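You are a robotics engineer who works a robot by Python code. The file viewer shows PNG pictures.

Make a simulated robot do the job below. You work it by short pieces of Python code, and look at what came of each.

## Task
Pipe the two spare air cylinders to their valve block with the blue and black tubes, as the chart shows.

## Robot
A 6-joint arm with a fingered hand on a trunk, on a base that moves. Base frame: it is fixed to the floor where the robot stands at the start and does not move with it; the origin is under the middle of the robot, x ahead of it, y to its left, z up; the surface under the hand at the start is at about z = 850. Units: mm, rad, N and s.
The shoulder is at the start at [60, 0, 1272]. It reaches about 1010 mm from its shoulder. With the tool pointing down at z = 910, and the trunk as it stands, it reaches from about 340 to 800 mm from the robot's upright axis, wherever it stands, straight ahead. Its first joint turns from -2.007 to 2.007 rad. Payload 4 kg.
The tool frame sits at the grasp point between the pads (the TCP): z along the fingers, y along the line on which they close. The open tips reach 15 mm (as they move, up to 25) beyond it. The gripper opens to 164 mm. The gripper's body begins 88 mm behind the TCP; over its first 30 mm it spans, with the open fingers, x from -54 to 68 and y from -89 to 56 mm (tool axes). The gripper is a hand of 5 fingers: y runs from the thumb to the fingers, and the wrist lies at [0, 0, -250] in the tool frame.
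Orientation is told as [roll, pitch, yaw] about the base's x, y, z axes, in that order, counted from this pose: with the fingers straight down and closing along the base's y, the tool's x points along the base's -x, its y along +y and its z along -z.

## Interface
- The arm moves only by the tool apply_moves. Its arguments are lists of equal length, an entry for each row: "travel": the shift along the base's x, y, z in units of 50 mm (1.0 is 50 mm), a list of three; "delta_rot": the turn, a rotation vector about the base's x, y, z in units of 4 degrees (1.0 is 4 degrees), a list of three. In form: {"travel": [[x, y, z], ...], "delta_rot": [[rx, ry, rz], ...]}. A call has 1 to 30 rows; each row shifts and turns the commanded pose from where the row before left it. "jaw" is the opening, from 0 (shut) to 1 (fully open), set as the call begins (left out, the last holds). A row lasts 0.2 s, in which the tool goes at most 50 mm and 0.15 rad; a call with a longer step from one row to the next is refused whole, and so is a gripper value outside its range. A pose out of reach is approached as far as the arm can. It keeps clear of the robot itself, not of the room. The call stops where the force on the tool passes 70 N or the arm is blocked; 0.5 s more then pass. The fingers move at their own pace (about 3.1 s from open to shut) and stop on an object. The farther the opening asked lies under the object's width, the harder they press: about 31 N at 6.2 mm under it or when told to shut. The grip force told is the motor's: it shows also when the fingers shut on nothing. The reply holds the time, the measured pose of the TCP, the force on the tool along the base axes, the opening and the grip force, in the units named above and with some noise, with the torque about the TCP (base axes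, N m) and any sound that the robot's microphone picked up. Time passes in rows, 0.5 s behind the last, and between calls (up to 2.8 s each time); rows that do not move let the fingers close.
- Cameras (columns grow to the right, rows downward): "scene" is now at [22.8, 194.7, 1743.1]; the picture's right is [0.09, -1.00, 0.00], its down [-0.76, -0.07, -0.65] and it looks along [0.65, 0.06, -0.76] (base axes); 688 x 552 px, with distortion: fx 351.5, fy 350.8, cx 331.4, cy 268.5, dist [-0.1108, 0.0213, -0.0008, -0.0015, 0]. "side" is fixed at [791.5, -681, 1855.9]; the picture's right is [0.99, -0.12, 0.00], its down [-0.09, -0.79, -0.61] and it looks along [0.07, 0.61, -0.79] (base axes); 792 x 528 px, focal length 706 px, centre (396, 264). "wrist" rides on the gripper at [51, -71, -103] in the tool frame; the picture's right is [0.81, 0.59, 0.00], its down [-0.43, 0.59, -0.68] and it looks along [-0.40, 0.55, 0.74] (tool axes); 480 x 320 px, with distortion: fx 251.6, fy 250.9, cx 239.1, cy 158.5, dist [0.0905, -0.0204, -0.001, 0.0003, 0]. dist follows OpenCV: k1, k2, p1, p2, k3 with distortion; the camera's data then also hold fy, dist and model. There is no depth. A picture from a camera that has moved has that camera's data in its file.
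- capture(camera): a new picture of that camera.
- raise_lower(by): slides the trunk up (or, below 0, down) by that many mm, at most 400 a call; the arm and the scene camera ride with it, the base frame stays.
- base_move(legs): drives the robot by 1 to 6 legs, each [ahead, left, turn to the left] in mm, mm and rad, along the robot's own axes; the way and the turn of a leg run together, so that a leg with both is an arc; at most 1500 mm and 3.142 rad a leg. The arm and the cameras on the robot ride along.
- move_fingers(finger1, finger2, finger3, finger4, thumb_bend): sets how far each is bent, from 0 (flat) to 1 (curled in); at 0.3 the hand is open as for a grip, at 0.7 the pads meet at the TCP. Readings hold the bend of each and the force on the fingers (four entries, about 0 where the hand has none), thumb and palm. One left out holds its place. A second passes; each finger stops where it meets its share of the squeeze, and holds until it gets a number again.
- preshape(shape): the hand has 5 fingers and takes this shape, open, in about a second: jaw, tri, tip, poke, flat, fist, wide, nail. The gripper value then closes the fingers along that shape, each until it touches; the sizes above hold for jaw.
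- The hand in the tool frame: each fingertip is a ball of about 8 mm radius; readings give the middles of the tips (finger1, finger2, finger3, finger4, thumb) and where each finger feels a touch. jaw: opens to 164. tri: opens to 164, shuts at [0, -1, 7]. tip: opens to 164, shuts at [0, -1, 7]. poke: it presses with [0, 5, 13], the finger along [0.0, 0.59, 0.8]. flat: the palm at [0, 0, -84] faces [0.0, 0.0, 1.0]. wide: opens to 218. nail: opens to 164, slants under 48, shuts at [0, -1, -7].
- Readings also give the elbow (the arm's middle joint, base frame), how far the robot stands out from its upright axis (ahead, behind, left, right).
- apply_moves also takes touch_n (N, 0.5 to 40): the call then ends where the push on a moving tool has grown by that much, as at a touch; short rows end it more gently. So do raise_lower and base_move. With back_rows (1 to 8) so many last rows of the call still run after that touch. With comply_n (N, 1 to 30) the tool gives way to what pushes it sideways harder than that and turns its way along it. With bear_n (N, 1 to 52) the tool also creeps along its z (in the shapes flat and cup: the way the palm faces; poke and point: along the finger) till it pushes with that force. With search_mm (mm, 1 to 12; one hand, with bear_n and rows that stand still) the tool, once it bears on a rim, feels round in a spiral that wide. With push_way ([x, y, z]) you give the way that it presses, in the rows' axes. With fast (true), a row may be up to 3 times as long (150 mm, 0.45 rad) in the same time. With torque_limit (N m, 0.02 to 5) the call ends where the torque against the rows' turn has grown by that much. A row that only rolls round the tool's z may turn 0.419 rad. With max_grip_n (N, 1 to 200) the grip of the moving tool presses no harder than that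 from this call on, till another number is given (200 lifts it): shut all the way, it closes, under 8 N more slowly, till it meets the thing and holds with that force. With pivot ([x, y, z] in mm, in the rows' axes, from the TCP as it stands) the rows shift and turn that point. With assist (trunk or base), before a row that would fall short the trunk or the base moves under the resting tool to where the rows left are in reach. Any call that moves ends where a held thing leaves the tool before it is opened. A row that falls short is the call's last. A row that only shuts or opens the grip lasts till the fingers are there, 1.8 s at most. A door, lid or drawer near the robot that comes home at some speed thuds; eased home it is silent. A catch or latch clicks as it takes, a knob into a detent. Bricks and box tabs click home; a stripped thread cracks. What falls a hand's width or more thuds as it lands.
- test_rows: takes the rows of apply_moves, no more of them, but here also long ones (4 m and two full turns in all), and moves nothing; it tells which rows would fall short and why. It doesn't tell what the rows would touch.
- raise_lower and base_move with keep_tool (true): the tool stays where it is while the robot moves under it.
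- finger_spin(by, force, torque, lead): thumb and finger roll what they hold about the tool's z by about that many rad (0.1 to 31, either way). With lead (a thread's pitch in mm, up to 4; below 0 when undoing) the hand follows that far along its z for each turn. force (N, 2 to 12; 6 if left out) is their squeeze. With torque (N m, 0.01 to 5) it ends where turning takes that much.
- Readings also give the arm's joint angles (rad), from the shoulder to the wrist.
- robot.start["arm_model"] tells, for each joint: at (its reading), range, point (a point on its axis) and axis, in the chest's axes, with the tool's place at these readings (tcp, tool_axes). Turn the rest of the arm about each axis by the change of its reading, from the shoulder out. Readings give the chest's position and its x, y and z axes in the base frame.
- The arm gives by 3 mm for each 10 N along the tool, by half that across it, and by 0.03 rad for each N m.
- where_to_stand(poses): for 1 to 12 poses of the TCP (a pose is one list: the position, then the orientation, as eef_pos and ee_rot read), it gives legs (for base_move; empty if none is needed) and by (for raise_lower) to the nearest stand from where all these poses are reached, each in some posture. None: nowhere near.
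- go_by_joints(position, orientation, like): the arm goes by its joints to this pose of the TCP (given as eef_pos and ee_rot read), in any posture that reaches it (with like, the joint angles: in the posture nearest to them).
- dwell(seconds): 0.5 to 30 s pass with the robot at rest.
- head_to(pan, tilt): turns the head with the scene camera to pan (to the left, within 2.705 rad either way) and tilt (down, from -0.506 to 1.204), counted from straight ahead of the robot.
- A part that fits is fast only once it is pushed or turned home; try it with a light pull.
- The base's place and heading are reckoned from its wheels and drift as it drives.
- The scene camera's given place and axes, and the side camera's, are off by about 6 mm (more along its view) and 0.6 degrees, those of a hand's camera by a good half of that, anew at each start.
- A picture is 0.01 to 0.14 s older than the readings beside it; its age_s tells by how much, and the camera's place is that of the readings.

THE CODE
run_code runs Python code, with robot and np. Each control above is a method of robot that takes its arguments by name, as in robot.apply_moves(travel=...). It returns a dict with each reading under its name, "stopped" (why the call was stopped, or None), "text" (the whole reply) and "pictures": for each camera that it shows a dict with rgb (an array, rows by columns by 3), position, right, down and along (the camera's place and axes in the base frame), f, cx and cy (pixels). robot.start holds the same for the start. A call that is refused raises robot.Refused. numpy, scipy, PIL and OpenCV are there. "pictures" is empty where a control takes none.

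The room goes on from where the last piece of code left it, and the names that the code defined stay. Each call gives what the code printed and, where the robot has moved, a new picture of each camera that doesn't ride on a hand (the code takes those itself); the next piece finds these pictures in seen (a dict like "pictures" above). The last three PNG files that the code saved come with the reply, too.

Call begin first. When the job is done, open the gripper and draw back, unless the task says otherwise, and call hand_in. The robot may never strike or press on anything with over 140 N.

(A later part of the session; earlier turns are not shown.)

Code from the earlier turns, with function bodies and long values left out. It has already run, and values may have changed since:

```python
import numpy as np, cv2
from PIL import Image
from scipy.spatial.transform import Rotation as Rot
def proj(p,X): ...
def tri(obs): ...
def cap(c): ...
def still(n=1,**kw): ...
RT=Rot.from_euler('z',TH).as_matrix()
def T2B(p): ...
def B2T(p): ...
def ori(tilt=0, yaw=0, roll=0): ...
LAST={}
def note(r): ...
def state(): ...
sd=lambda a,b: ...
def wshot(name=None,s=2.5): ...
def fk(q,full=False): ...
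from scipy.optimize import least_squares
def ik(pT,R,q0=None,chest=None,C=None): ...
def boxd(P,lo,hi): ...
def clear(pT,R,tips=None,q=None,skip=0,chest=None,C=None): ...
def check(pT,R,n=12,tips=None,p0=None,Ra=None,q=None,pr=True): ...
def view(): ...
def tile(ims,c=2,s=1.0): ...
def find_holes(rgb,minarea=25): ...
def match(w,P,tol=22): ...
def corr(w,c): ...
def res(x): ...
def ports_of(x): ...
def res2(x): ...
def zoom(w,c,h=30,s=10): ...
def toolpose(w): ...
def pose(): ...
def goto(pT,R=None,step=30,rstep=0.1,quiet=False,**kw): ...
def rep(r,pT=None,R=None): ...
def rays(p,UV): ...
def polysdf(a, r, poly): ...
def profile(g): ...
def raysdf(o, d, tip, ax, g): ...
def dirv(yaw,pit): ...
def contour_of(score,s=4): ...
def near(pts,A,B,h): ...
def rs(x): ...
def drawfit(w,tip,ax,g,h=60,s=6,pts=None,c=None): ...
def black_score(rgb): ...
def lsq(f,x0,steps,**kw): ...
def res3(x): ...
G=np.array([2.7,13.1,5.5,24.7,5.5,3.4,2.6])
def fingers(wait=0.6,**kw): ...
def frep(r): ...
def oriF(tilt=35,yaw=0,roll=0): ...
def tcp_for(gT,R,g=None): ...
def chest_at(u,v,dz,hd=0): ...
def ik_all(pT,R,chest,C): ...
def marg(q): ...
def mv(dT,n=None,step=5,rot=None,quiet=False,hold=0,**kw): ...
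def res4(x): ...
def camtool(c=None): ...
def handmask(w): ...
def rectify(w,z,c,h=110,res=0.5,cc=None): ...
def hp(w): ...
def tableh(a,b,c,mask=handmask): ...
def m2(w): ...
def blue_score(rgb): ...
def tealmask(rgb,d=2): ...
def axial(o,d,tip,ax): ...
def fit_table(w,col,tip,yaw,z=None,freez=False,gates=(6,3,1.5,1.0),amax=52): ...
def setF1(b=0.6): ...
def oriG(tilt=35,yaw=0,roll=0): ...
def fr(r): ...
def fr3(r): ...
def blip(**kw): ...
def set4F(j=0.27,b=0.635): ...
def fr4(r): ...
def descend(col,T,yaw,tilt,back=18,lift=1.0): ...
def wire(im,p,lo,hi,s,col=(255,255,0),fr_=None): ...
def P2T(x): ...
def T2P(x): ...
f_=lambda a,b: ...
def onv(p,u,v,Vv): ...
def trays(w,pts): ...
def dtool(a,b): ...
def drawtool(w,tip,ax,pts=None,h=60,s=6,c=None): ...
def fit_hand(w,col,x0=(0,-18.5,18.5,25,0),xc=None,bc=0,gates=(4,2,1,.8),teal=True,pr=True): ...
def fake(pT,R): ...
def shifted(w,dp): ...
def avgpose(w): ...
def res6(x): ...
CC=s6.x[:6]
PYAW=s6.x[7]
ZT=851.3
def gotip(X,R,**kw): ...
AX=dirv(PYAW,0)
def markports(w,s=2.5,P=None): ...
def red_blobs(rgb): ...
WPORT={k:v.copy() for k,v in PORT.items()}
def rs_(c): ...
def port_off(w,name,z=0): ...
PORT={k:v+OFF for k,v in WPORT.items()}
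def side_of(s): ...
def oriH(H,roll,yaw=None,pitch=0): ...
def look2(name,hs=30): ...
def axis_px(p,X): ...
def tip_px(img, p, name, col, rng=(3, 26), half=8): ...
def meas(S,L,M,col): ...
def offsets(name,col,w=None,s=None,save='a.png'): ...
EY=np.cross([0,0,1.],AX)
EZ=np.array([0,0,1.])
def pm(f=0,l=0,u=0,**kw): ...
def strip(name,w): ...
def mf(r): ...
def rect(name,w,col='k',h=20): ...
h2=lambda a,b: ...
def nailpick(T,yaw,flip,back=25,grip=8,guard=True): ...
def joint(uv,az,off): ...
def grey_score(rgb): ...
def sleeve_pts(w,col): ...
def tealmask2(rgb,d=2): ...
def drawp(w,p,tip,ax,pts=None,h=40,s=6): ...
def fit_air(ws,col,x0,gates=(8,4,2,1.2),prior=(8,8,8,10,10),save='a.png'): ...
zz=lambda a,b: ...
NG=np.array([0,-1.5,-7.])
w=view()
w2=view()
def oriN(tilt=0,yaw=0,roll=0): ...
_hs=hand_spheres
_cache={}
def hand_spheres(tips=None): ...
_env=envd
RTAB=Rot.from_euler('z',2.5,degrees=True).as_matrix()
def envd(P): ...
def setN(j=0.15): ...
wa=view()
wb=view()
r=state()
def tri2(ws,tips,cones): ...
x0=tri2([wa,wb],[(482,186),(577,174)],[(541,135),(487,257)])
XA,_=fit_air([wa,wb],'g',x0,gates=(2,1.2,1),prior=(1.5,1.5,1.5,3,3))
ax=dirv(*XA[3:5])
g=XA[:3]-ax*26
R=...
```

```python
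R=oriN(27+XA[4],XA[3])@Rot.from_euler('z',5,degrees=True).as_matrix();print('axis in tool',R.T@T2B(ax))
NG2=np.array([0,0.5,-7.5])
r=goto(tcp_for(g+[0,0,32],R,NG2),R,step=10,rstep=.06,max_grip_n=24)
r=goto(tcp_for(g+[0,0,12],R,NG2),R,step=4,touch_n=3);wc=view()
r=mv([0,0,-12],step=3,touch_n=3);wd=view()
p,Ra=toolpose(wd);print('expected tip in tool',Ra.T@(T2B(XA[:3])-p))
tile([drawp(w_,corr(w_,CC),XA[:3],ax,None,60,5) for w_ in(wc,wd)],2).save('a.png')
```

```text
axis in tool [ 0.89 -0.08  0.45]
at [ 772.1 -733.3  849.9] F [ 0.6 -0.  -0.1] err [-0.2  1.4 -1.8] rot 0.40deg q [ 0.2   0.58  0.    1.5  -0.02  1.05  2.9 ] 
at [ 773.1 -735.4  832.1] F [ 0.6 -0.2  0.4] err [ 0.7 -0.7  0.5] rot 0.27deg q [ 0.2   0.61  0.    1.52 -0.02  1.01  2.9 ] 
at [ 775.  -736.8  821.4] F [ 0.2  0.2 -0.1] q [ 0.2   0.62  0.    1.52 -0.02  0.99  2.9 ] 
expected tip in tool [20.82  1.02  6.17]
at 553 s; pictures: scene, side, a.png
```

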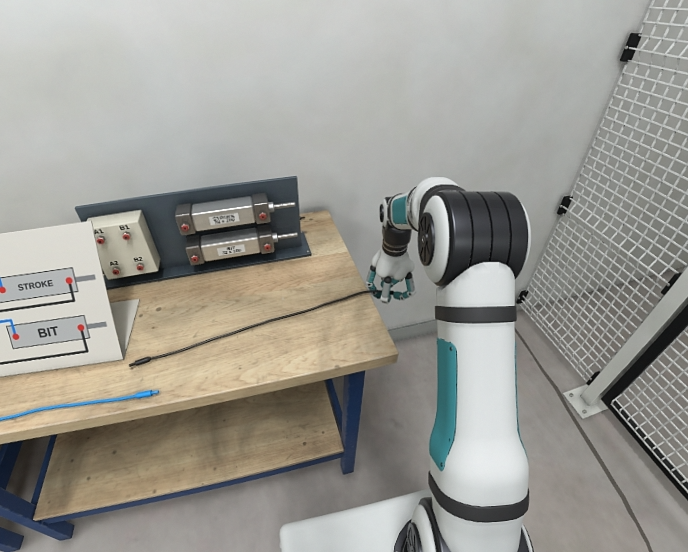

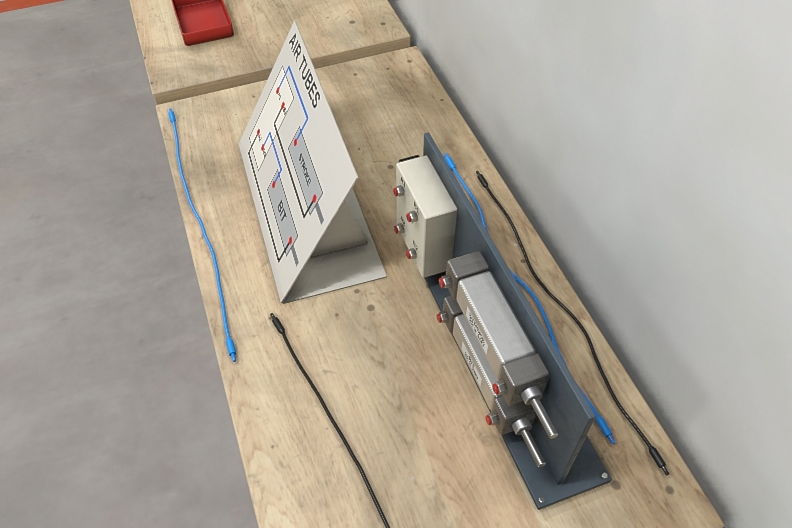

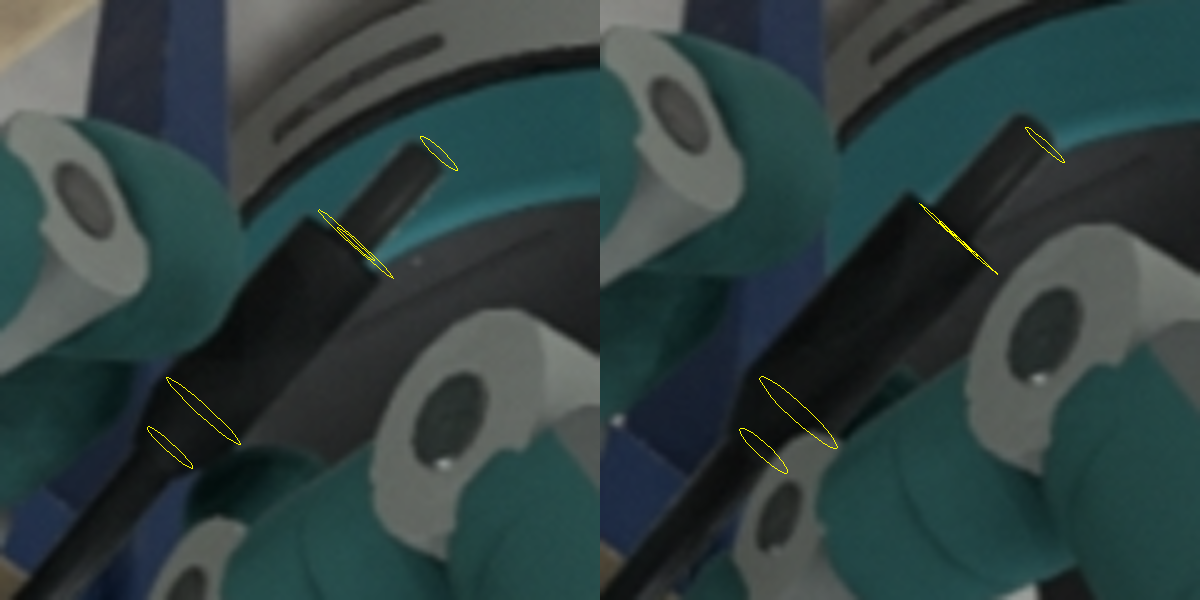

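```python
r=mv(-dirv(XA[3],0)*1+[0,0,-3],step=2);we=view()
r=fingers(finger2=.78,finger3=.83,thumb_bend=.78,wait=0);fr3(r)
r=note(robot.dwell(seconds=1.5));fr3(r);wf=view()
r=note(robot.dwell(seconds=4));fr3(r);wg=view();print(r['bend'])
tile([zoom(i,(250,145),70,4) for i in(we,wf,wg)],3).save('a.png')
```

```text
at [ 772.8 -734.4  818.3] F [ 0.7 -1.8  0.6] q [ 0.2   0.62  0.    1.53 -0.02  0.98  2.9 ] 
open 43.0 grip 9.6 tips [[8.4, 12.4, 1.9], [-8.4, 11.9, 3.2], [-0.7, -10.2, 5.5]] ff [0.0, 5.2, 4.1, 0.0, 9.2, 0.1] F [0.3 0.3 0.5] ['touch: [-, [7.0, 6.8, 4.0], [-5.6, 7.3, -0.5], -, [0.7, -5.1, 4.7]]']
open 44.9 grip 16.5 tips [[7.4, 13.3, 6.8], [-5.9, 13.3, 2.6], [-0.3, -9.4, 7.0]] ff [0.0, 8.2, 7.5, 4.1, 13.6, 0.0] F [-0.9 -3.7  1.8] ['touch: [-, [7.3, 8.5, 6.9], [-4.3, 7.7, 1.2], [-61.3, -19.4, -32.9], [1.5, -2.9, 5.5]]']
open 44.9 grip 16.4 tips [[7.4, 13.3, 6.8], [-5.9, 13.3, 2.6], [-0.3, -9.4, 7.0]] ff [0.0, 8.1, 7.6, 4.1, 13.7, 0.0] F [ 0.  -4.9  1.5] ['touch: [-, [7.0, 8.1, 7.5], [-4.4, 7.9, 0.8], [-60.9, -19.1, -33.6], [1.1, -3.8, 6.5]]']
[1.0, 0.67, 0.69, 0.6, 0.7]
at 562 s; pictures: scene, side, a.png
```

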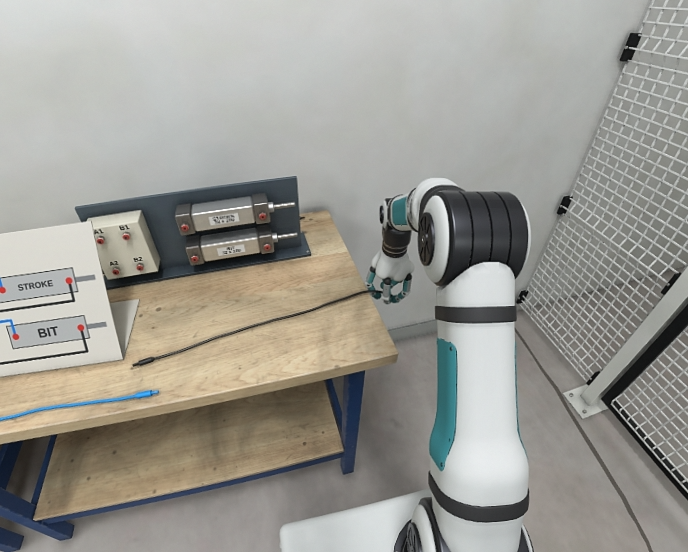

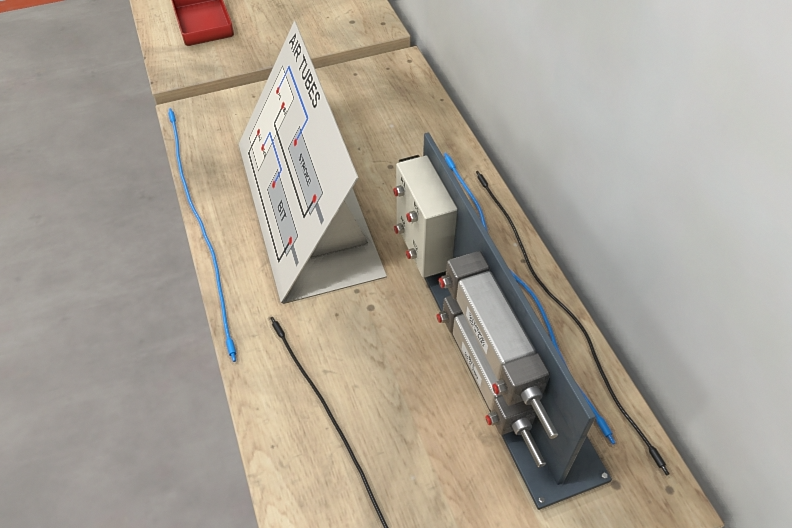

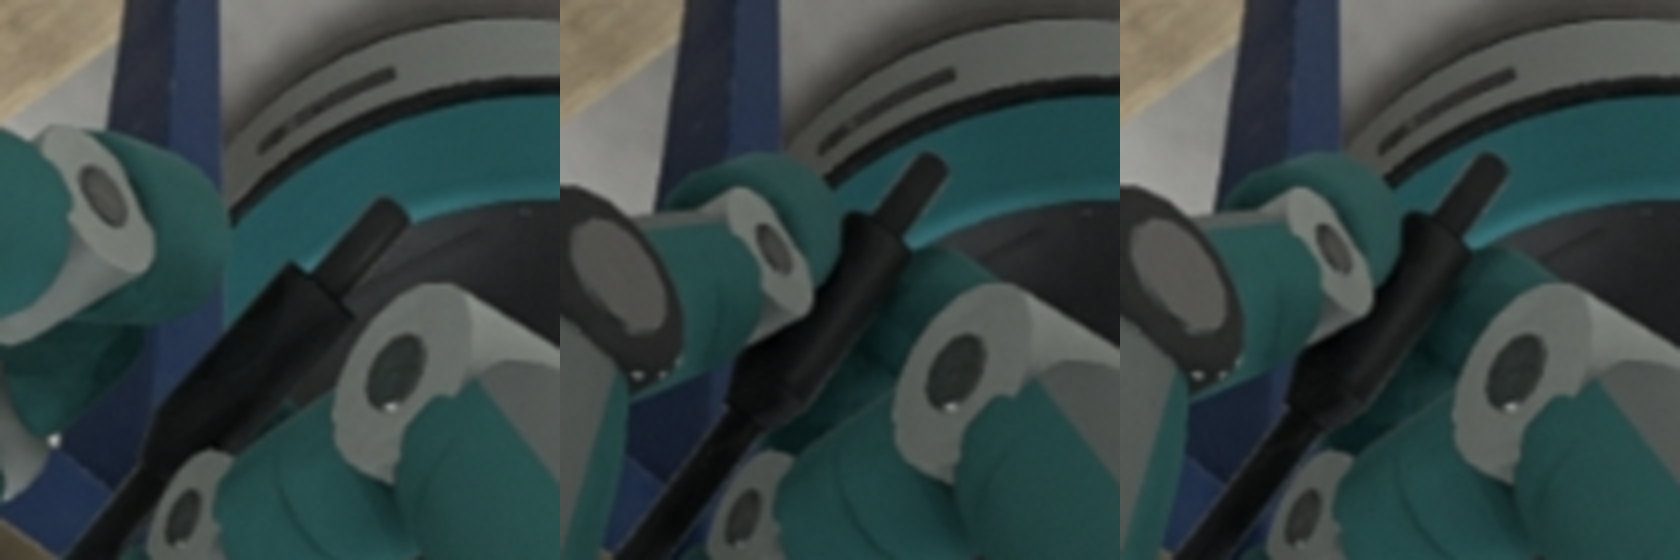

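```python
r=mv(dirv(XA[3],0)*4+[0,0,6],step=2);fr3(r)
r=mv([0,0,70],step=6);fr3(r)
def dtool(a,b):
    a,b=np.radians([a,b]);return np.array([np.cos(a)*np.cos(b),np.sin(b),np.sin(a)*np.cos(b)])
def touches(r):
    l=[l for l in r['text'].split('\n') if l.startswith('touch')]
    return eval(l[0][6:].replace('-,','None,').replace('-]','None]')) if l else [None]*5
def mean_touch(n=6):
    A=[touches(note(robot.dwell(seconds=.5))) for i in range(n)]
    return [np.mean([a[i] for a in A if a[i] is not None],0) if any(a[i] is not None for a in A) else None for i in range(5)]
R=oriN(20,-60);check([740,-560,915],R);r=goto([740,-560,915],R,step=8,rstep=.04);fr3(r)
mt=mean_touch();print(mt)
w=view();tile([w],1,2).save('a.png')
```

```text
at [ 773.1 -737.8  823.3] F [ 0.   0.1 -0.8] q [ 0.2   0.62  0.    1.52 -0.03  0.99  2.9 ] 
open 44.9 grip 15.0 tips [[7.4, 13.3, 6.8], [-5.9, 13.3, 2.6], [-0.3, -9.4, 7.0]] ff [0.0, 8.2, 7.6, 0.1, 13.7, 0.1] F [ 0.   0.1 -0.8] ['touch: [-, [7.9, 8.2, 6.2], [-5.4, 8.5, 0.9], -, [1.0, -3.9, 6.0]]']
at [ 772.3 -738.   892.4] F [-0.3 -1.   1.1] q [ 0.2   0.54  0.    1.46 -0.03  1.13  2.9 ] 
open 44.9 grip 15.1 tips [[7.4, 13.3, 6.8], [-5.9, 13.3, 2.6], [-0.3, -9.4, 7.0]] ff [0.0, 8.1, 7.4, 0.1, 13.5, 0.0] F [-0.3 -1.   1.1] ['touch: [-, [6.6, 8.5, 7.3], [-5.1, 7.8, 1.4], -, [1.0, -4.7, 5.6]]']
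  chk {'table': 29, 'panel': 104, 'fit': 111, 'chart': 342, 'wall': 324} ikerr 0.0 margin -0.07 j6 min|q5| 1.00 qend [-0.24  0.34  0.    1.73 -0.4   1.    3.07]
at [ 744.5 -576.9  915.5] F [ 0.6  0.1 -0.2] err [  4.5 -16.9   0.5] rot 3.05deg q [-0.18  0.35  0.    1.71 -0.34  1.01  3.01] 
   >> out of reach, approached as far as the arm can: row 22 (row 22: joint 6 at its end (1 is at the shoulder); short by 9.0 mm and 0.035 rad)
open 44.9 grip 14.5 tips [[7.4, 13.3, 6.8], [-5.9, 13.3, 2.6], [-0.3, -9.4, 7.0]] ff [0.0, 8.0, 7.2, 0.0, 13.5, 0.1] F [ 0.6  0.1 -0.2] ['touch: [-, [6.4, 8.7, 7.8], [-5.1, 7.8, 0.8], -, [0.5, -4.0, 6.3]]']
[None, array([6.6 , 8.22, 6.85]), array([-5.  ,  7.98,  0.92]), None, array([ 1.03, -4.15,  6.2 ])]
at 575 s; pictures: scene, side, a.png
```

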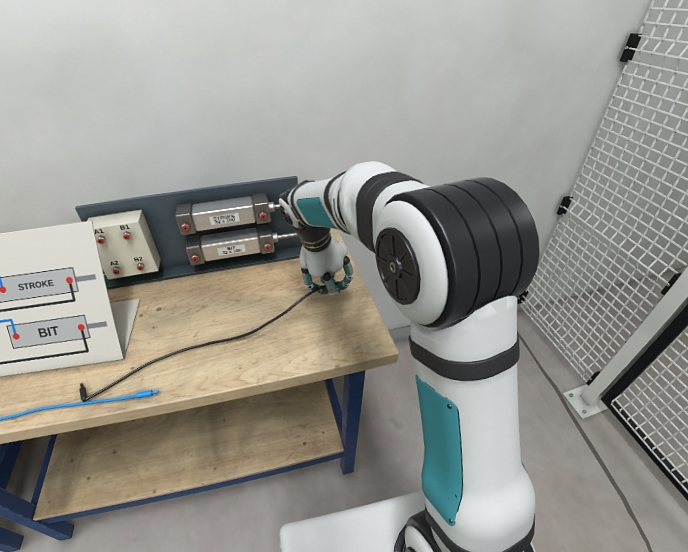

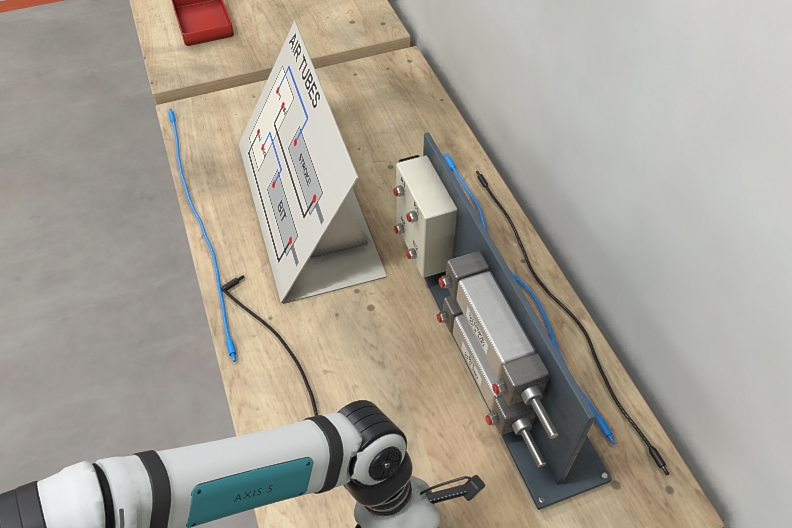

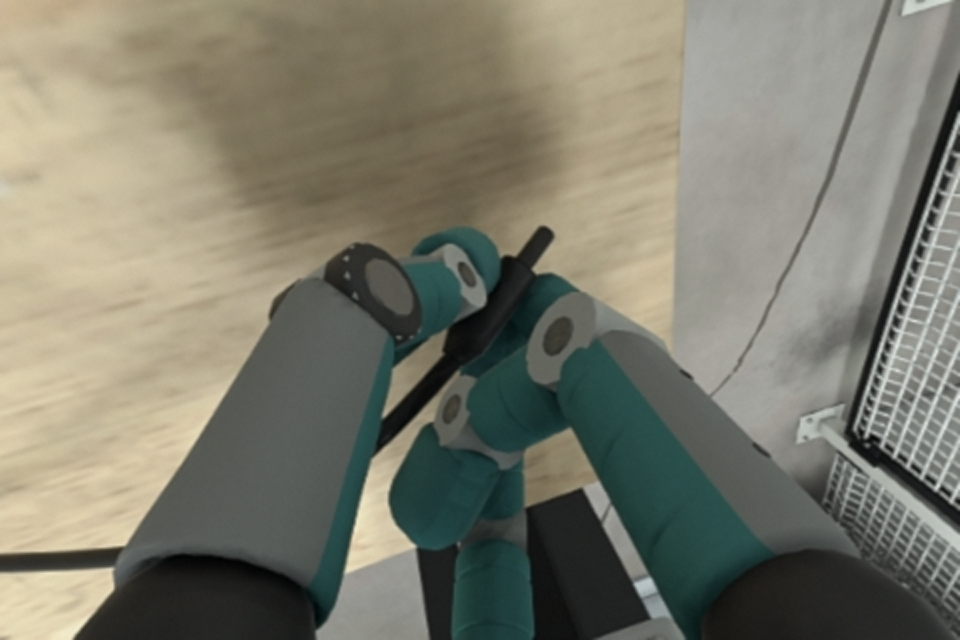

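```python
import inspect
names=[k for k,v in globals().items() if callable(v) and getattr(v,'__module__',None) in (None,'__main__','builtins',globals().get('__name__')) and not k.startswith('_')]
w=view();s=cap('side');sc0=cap('scene')
Image.fromarray(cv2.resize(w['rgb'],None,fx=2,fy=2,interpolation=cv2.INTER_CUBIC)).save('a.png')
Image.fromarray(cv2.resize(s['rgb'],None,fx=1.5,fy=1.5,interpolation=cv2.INTER_CUBIC)).save('b.png')
Image.fromarray(cv2.resize(sc0['rgb'],None,fx=1.5,fy=1.5,interpolation=cv2.INTER_CUBIC)).save('c.png')
print(LAST['text'])
```

```text
clock: 575.1
eef_pos: [843.1, -420.3, 915.0]
ee_rot: [-0.002, 0.306, 2.262]
contact_force: [-0.6, -0.7, -0.2]
mean force: [0.01, -0.22, 0.28]
wrist_torque: [0.03, -0.04, -0.02]
opening: 44.9
finger_force: 14.4
shape: fingers
bend: [1.0, 0.67, 0.69, 0.63, 0.7]
finger forces: [0.1, 8.0, 7.4, 0.0, 13.5, 0.1]
fingertips: [[-20.0, 6.8, -46.8], [7.4, 13.3, 6.8], [-5.9, 13.3, 2.6], [-21.9, -7.0, 7.0], [-0.3, -9.4, 7.0]]
touch: [-, [7.0, 8.6, 7.1], [-4.8, 7.4, 0.7], -, [1.2, -4.2, 6.7]]
joint angles: [-0.185, 0.349, 0.0, 1.714, -0.344, 1.007, 3.007]
elbow: [443.8, -503.9, 1311.2]
trunk travel left (down, up): [-521.0, 469.0]
robot x, y, heading: [241.8, -575.7, 0.198]
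stands out: [718.0, 337.0, 310.0, 308.0]
chest position: [243.0, -573.6, 993.3]
chest axes: [[0.9807, 0.1957, -0.0015], [-0.1957, 0.9807, -0.0011], [0.0012, 0.0014, 1.0]]
head pan, tilt: [-0.199, 0.698]
at 575 s; pictures: scene, side, a.png, b.png, c.png
```

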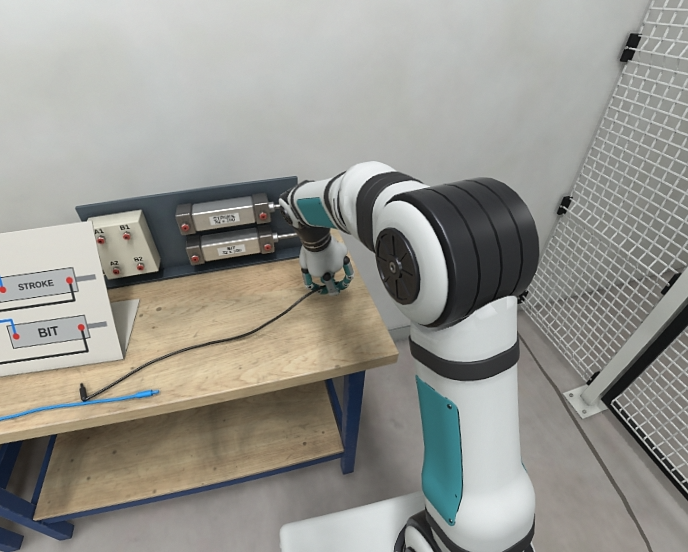

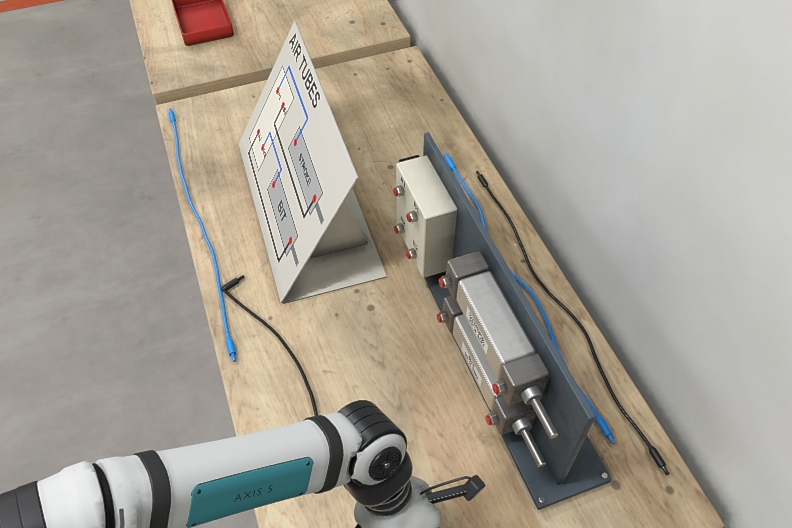

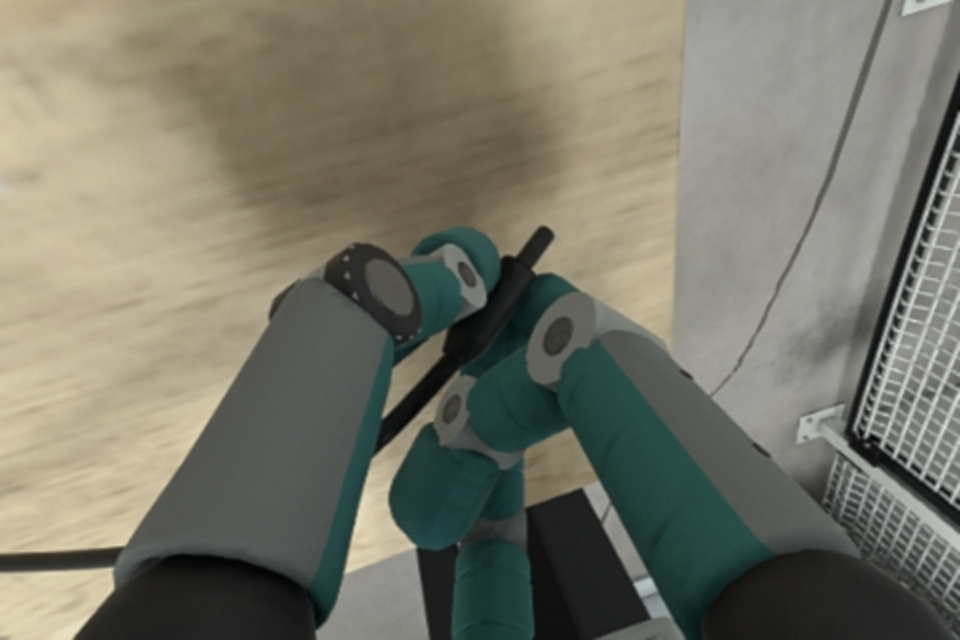

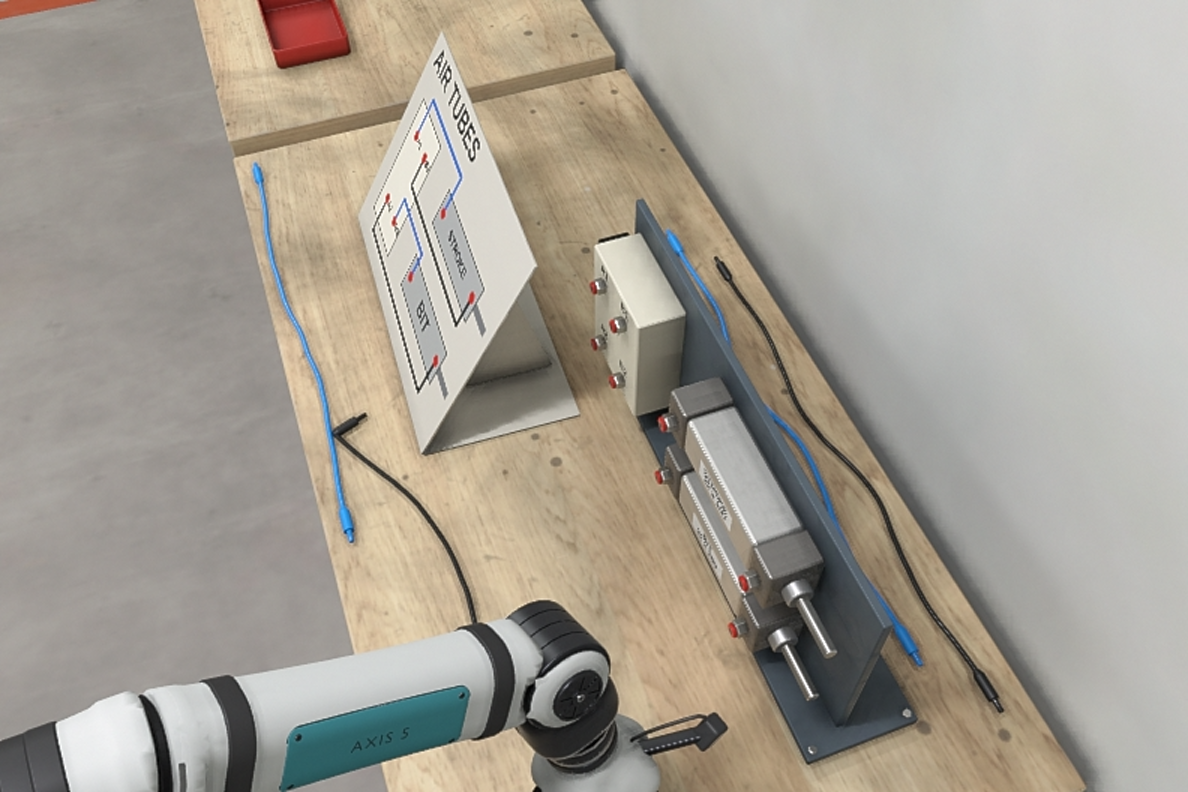

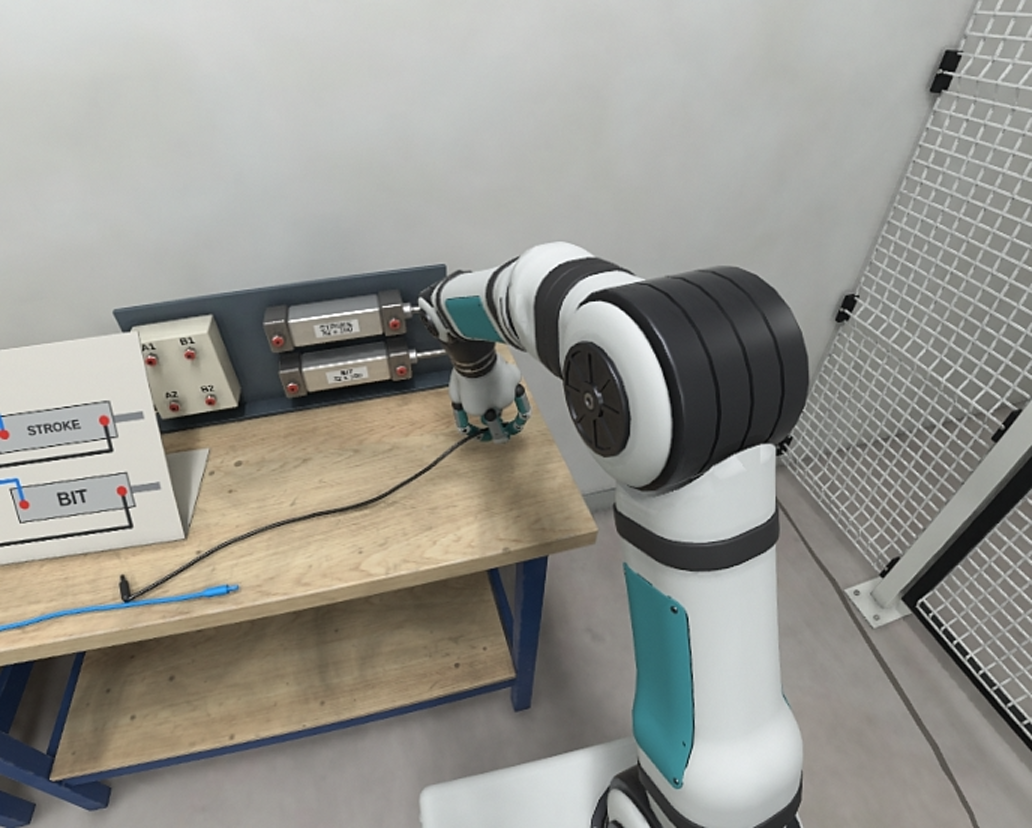

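```python
def fit_hand(w,col,x0=(21,2,16,30,0),yc=2.,zc=None,bc=0,gates=(4,2,1,.8),pr=True):
    pts=sleeve_pts(w,col);o,d=trays(w,pts);x=np.array(x0,float)
    for g in gates:
        a,rr=axial(o,d,x[:3],dtool(*x[3:]));k=np.where((a>-g-4)&(a<46)&(rr<7+g))[0];k=k[abs(raysdf(o,d[k],x[:3],dtool(*x[3:]),G))<g]
        f=lambda y:np.r_[raysdf(o,d[k],y[:3],dtool(*y[3:]),G),((y[:3]-dtool(*y[3:])*y[0]/dtool(*y[3:])[0])[1]-yc)*3,(y[4]-bc)*.5,(y[3]-x0[3])*.02]
        s=lsq(f,x,[.1,.1,.1,.3,.3],loss='soft_l1',f_scale=.3);x=s.x
    ax=dtool(*x[3:])
    if pr:print('in hand: tip',x[:3].round(1),'a %.1f b %.1f'%tuple(x[3:]),'axis at x=0',(x[:3]-ax*x[0]/ax[0]).round(1),'len %.1f'%(x[0]/ax[0]),'n',len(k),'rms %.2f'%np.std(s.fun))
    return x,drawtool(w,x[:3],dtool(*x[3:]),pts[k],c=proj(camtool(),x[:3]-ax*22))
H,im=fit_hand(w,'k')
H2,im2=fit_hand(w,'k',bc=5)
Image.fromarray(np.hstack([im,im2])).save('a.png')
print(mean_touch(4))
```

```text
in hand: tip [18.8  1.8 21.5] a 42.1 b -0.3 axis at x=0 [0.  2.  4.5] len 25.4 n 90 rms 0.24
in hand: tip [18.7  1.9 21.6] a 42.4 b -0.0 axis at x=0 [0.  2.  4.5] len 25.4 n 89 rms 0.34
[None, array([6.97, 8.07, 7.02]), array([-4.75,  7.9 ,  1.13]), None, array([ 1.05, -4.03,  5.88])]
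at 577 s; pictures: scene, side, a.png
```

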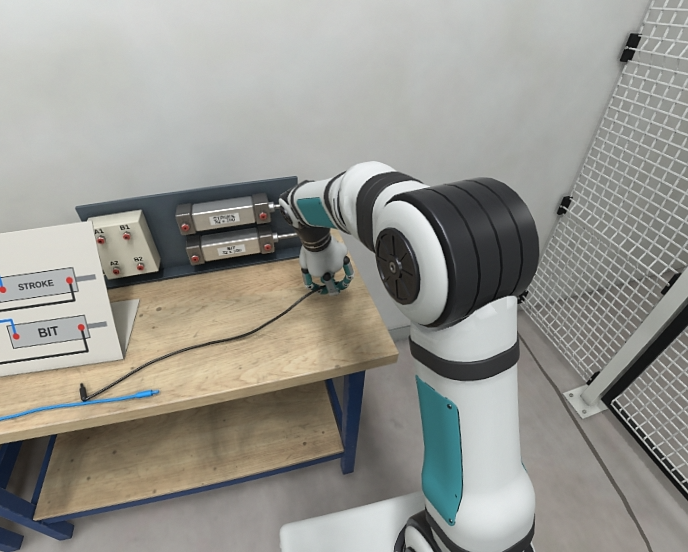

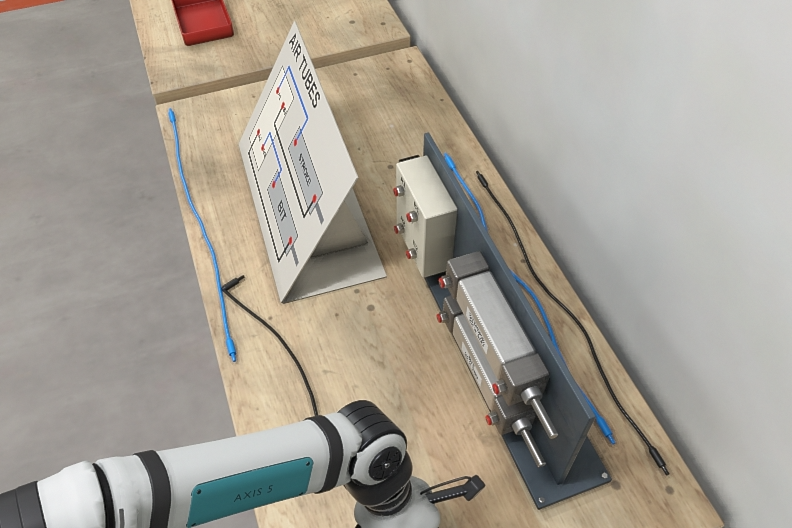

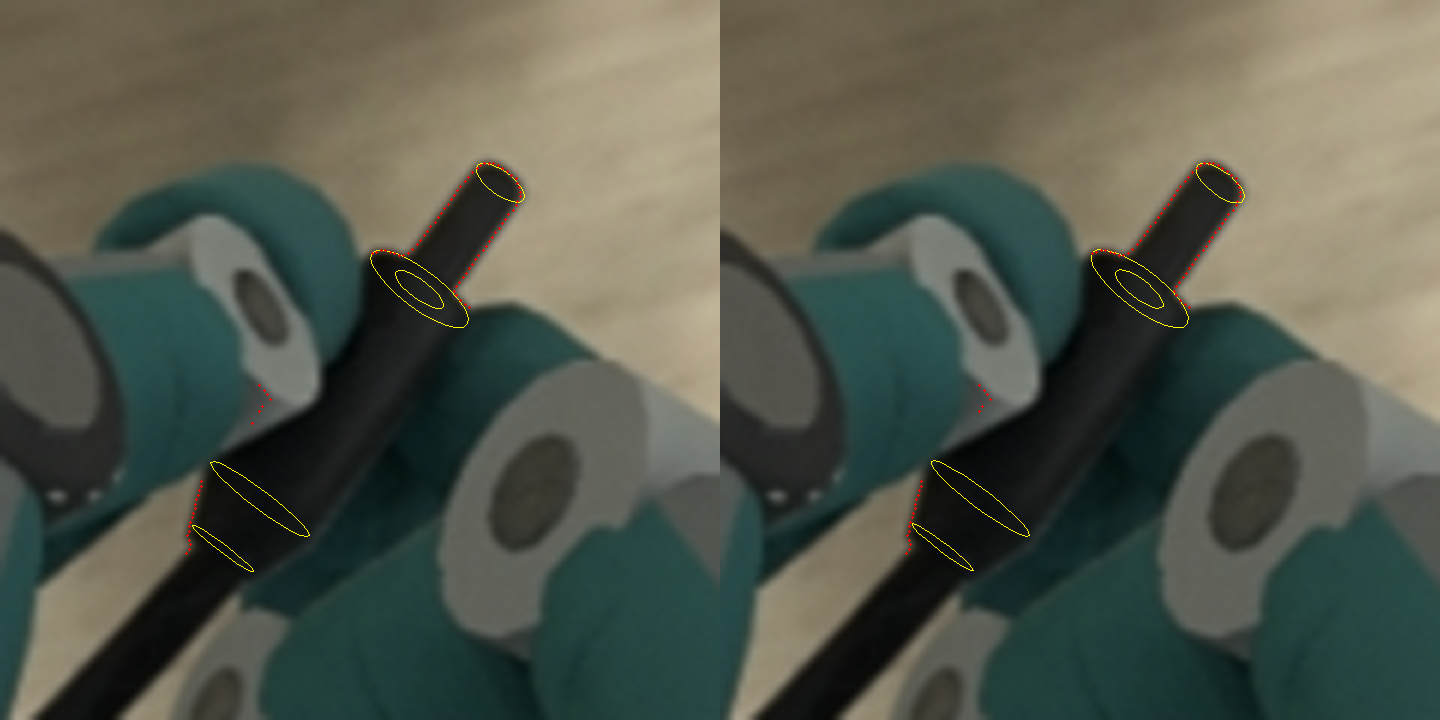

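```python
def oriH(H,roll,yaw=None,pitch=0):
    Rcor=Rot.align_vectors([dtool(H[3],0)],[dtool(H[3],H[4])])[0].as_matrix()
    Rp=RT@Rot.from_euler('z',PYAW if yaw is None else yaw,degrees=True).as_matrix()@Rot.from_euler('y',-pitch,degrees=True).as_matrix()@RT.T
    return Rp@oriN(H[3],0,roll)@Rcor
R=oriH(H,0);print(B2T(R@dtool(*H[3:])),AX)
SK=[PORT['BR']]
for roll in(-20,0,20):
    R=oriH(H,roll);p1=tcp_for([780,-540,930],R,H[:3]);print(roll,p1.round(0))
    m,e,mg,qs=check(p1,R)
    p2=tcp_for(PORT['BR']+AX*13,R,H[:3]);check(p2,R,p0=p1,Ra=R,q=qs[-1])
```

```text
[1.   0.04 0.  ] [1.   0.04 0.  ]
-20 [ 752. -538.  932.]
  chk {'table': 42, 'panel': 104, 'fit': 105, 'chart': 315, 'wall': 359} ikerr 0.0 margin 0.03 j6 min|q5| 0.48 qend [-0.32  0.13  0.    2.14 -1.22  0.48  2.73]
  chk {'table': 44, 'panel': 10, 'fit': 26, 'chart': 216, 'wall': 284} ikerr 0.0 margin 0.28 j6 min|q5| 0.49 qend [-0.42  0.54  0.    1.57 -0.98  0.62  2.53]
0 [ 752. -539.  933.]
  chk {'table': 43, 'panel': 107, 'fit': 116, 'chart': 357, 'wall': 361} ikerr 0.0 margin 0.04 j6 min|q5| 0.18 qend [-0.17  0.08  0.    2.17 -0.5   0.18  2.16]
  chk {'table': 47, 'panel': 10, 'fit': 28, 'chart': 250, 'wall': 284} ikerr 0.0 margin 0.42 j1 min|q5| 0.19 qend [-0.31  0.47  0.    1.64 -0.55  0.36  2.3 ]
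20 [ 752. -540.  934.]
  chk {'table': 44, 'panel': 109, 'fit': 124, 'chart': 371, 'wall': 362} ikerr 0.0 margin 0.05 j6 min|q5| 0.24 qend [-0.01  0.09  0.    2.19  1.22  0.3   0.58]
  chk {'table': 52, 'panel': 10, 'fit': 28, 'chart': 297, 'wall': 284} ikerr 0.0 margin 0.41 j3 min|q5| 0.23 qend [-0.2   0.45  0.    1.7   0.64  0.24  1.3 ]
at 577 s; pictures: none, as the robot has not moved
```

```python
R=oriH(H,-18)
r=gotip([790,-560,930],R,step=15,rstep=.07);fr3(r)
r=gotip(PORT['BR']-AX*18,R,step=15);fr3(r)
w=view();H1,im=fit_hand(w,'k',x0=H)
Image.fromarray(markports(w)).save('b.png')
look2('BR')
```

```text
at [ 761.5 -559.4  932.6] F [-1.   0.9 -0.5] err [-0.  -1.2  0. ] rot 0.33deg q [-0.25  0.13  0.    2.13 -1.17  0.41  2.66] 
open 44.9 grip 14.5 tips [[7.4, 13.3, 6.8], [-5.9, 13.3, 2.6], [-0.3, -9.4, 7.0]] ff [0.0, 7.9, 7.4, 0.1, 13.3, 0.1] F [-1.   0.9 -0.5] ['touch: [-, [7.2, 8.2, 6.5], [-3.7, 7.9, 1.0], -, [2.1, -4.8, 5.9]]']
at [ 856.2 -433.5  925.7] F [ 0.  -0.4  0. ] err [ 0.9  1.3 -0.8] rot 0.32deg q [-0.42  0.45  0.    1.7  -1.02  0.58  2.6 ] 
open 44.9 grip 14.2 tips [[7.4, 13.3, 6.8], [-6.5, 12.1, 2.0], [-0.3, -9.4, 7.0]] ff [0.0, 7.5, 7.2, 0.0, 13.3, 0.0] F [ 0.  -0.4  0. ] ['touch: [-, [7.1, 7.6, 7.6], [-4.1, 7.7, 1.3], -, [0.6, -4.7, 5.9]]']
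in hand: tip [18.7  1.7 21.6] a 43.0 b -0.6 axis at x=0 [0.  1.9 4.2] len 25.6 n 75 rms 0.17
at 586 s; pictures: scene, side, b.png, a.png
```

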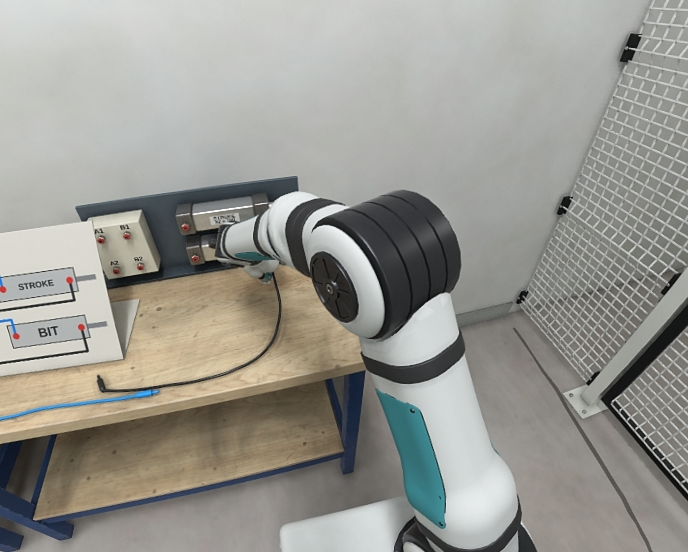

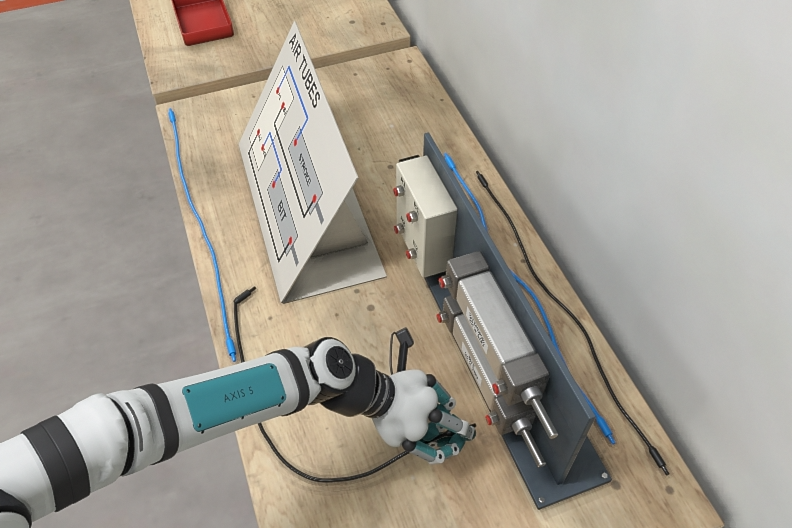

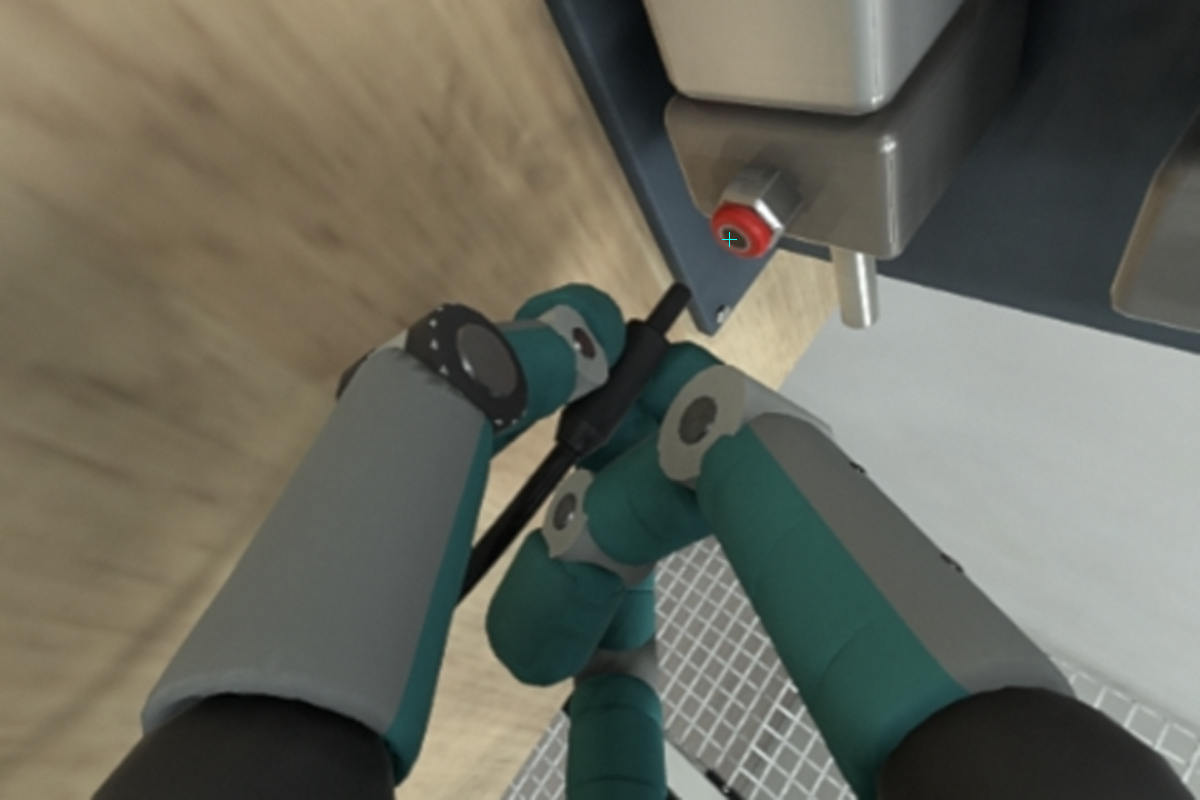

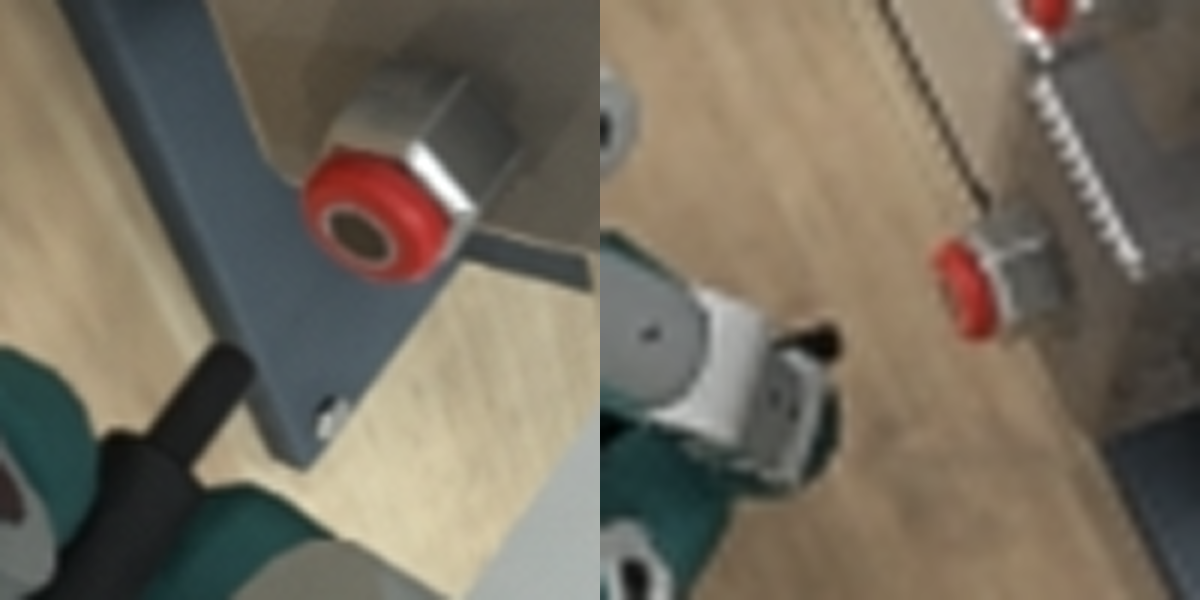

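```python
H=(H+H1)/2
print(port_off(w,'BR'))
r=pm(12,hold=1)
w,s=look2('BR')
print(port_off(w,'BR'))
def tipT(w,H): 
    p,R=toolpose(w);return B2T(p+R@H[:3])
o,uv=port_off(w,'BR');print('tip-port',np.array([AX,EY,EZ])@(tipT(w,H)-(WPORT['BR']+o)))
offsets('BR','k',w,s,save='b.png')
```

```text
(array([-1.65,  2.44,  0.  ]), array([293.32,  94.95]))
at [ 866.  -435.3  925.2] F [ 0.1 -0.4 -0.8] q [-0.42  0.48  0.    1.66 -1.    0.58  2.58] 
(array([-3.01,  1.73,  0.  ]), array([282.78, 107.68]))
tip-port [-7.6   1.09 -1.33]
  gap 1.2 lat -0.26 ang 14.5 n 16 J(left,up) [-0.61  0.8 ]
  gap 7.2 lat 1.06 ang -8.5 n 26 J(left,up) [-0.93 -0.37]
  tip offset (left,up): [-0.8 -0.9]
at 587 s; pictures: scene, side, a.png, b.png
```

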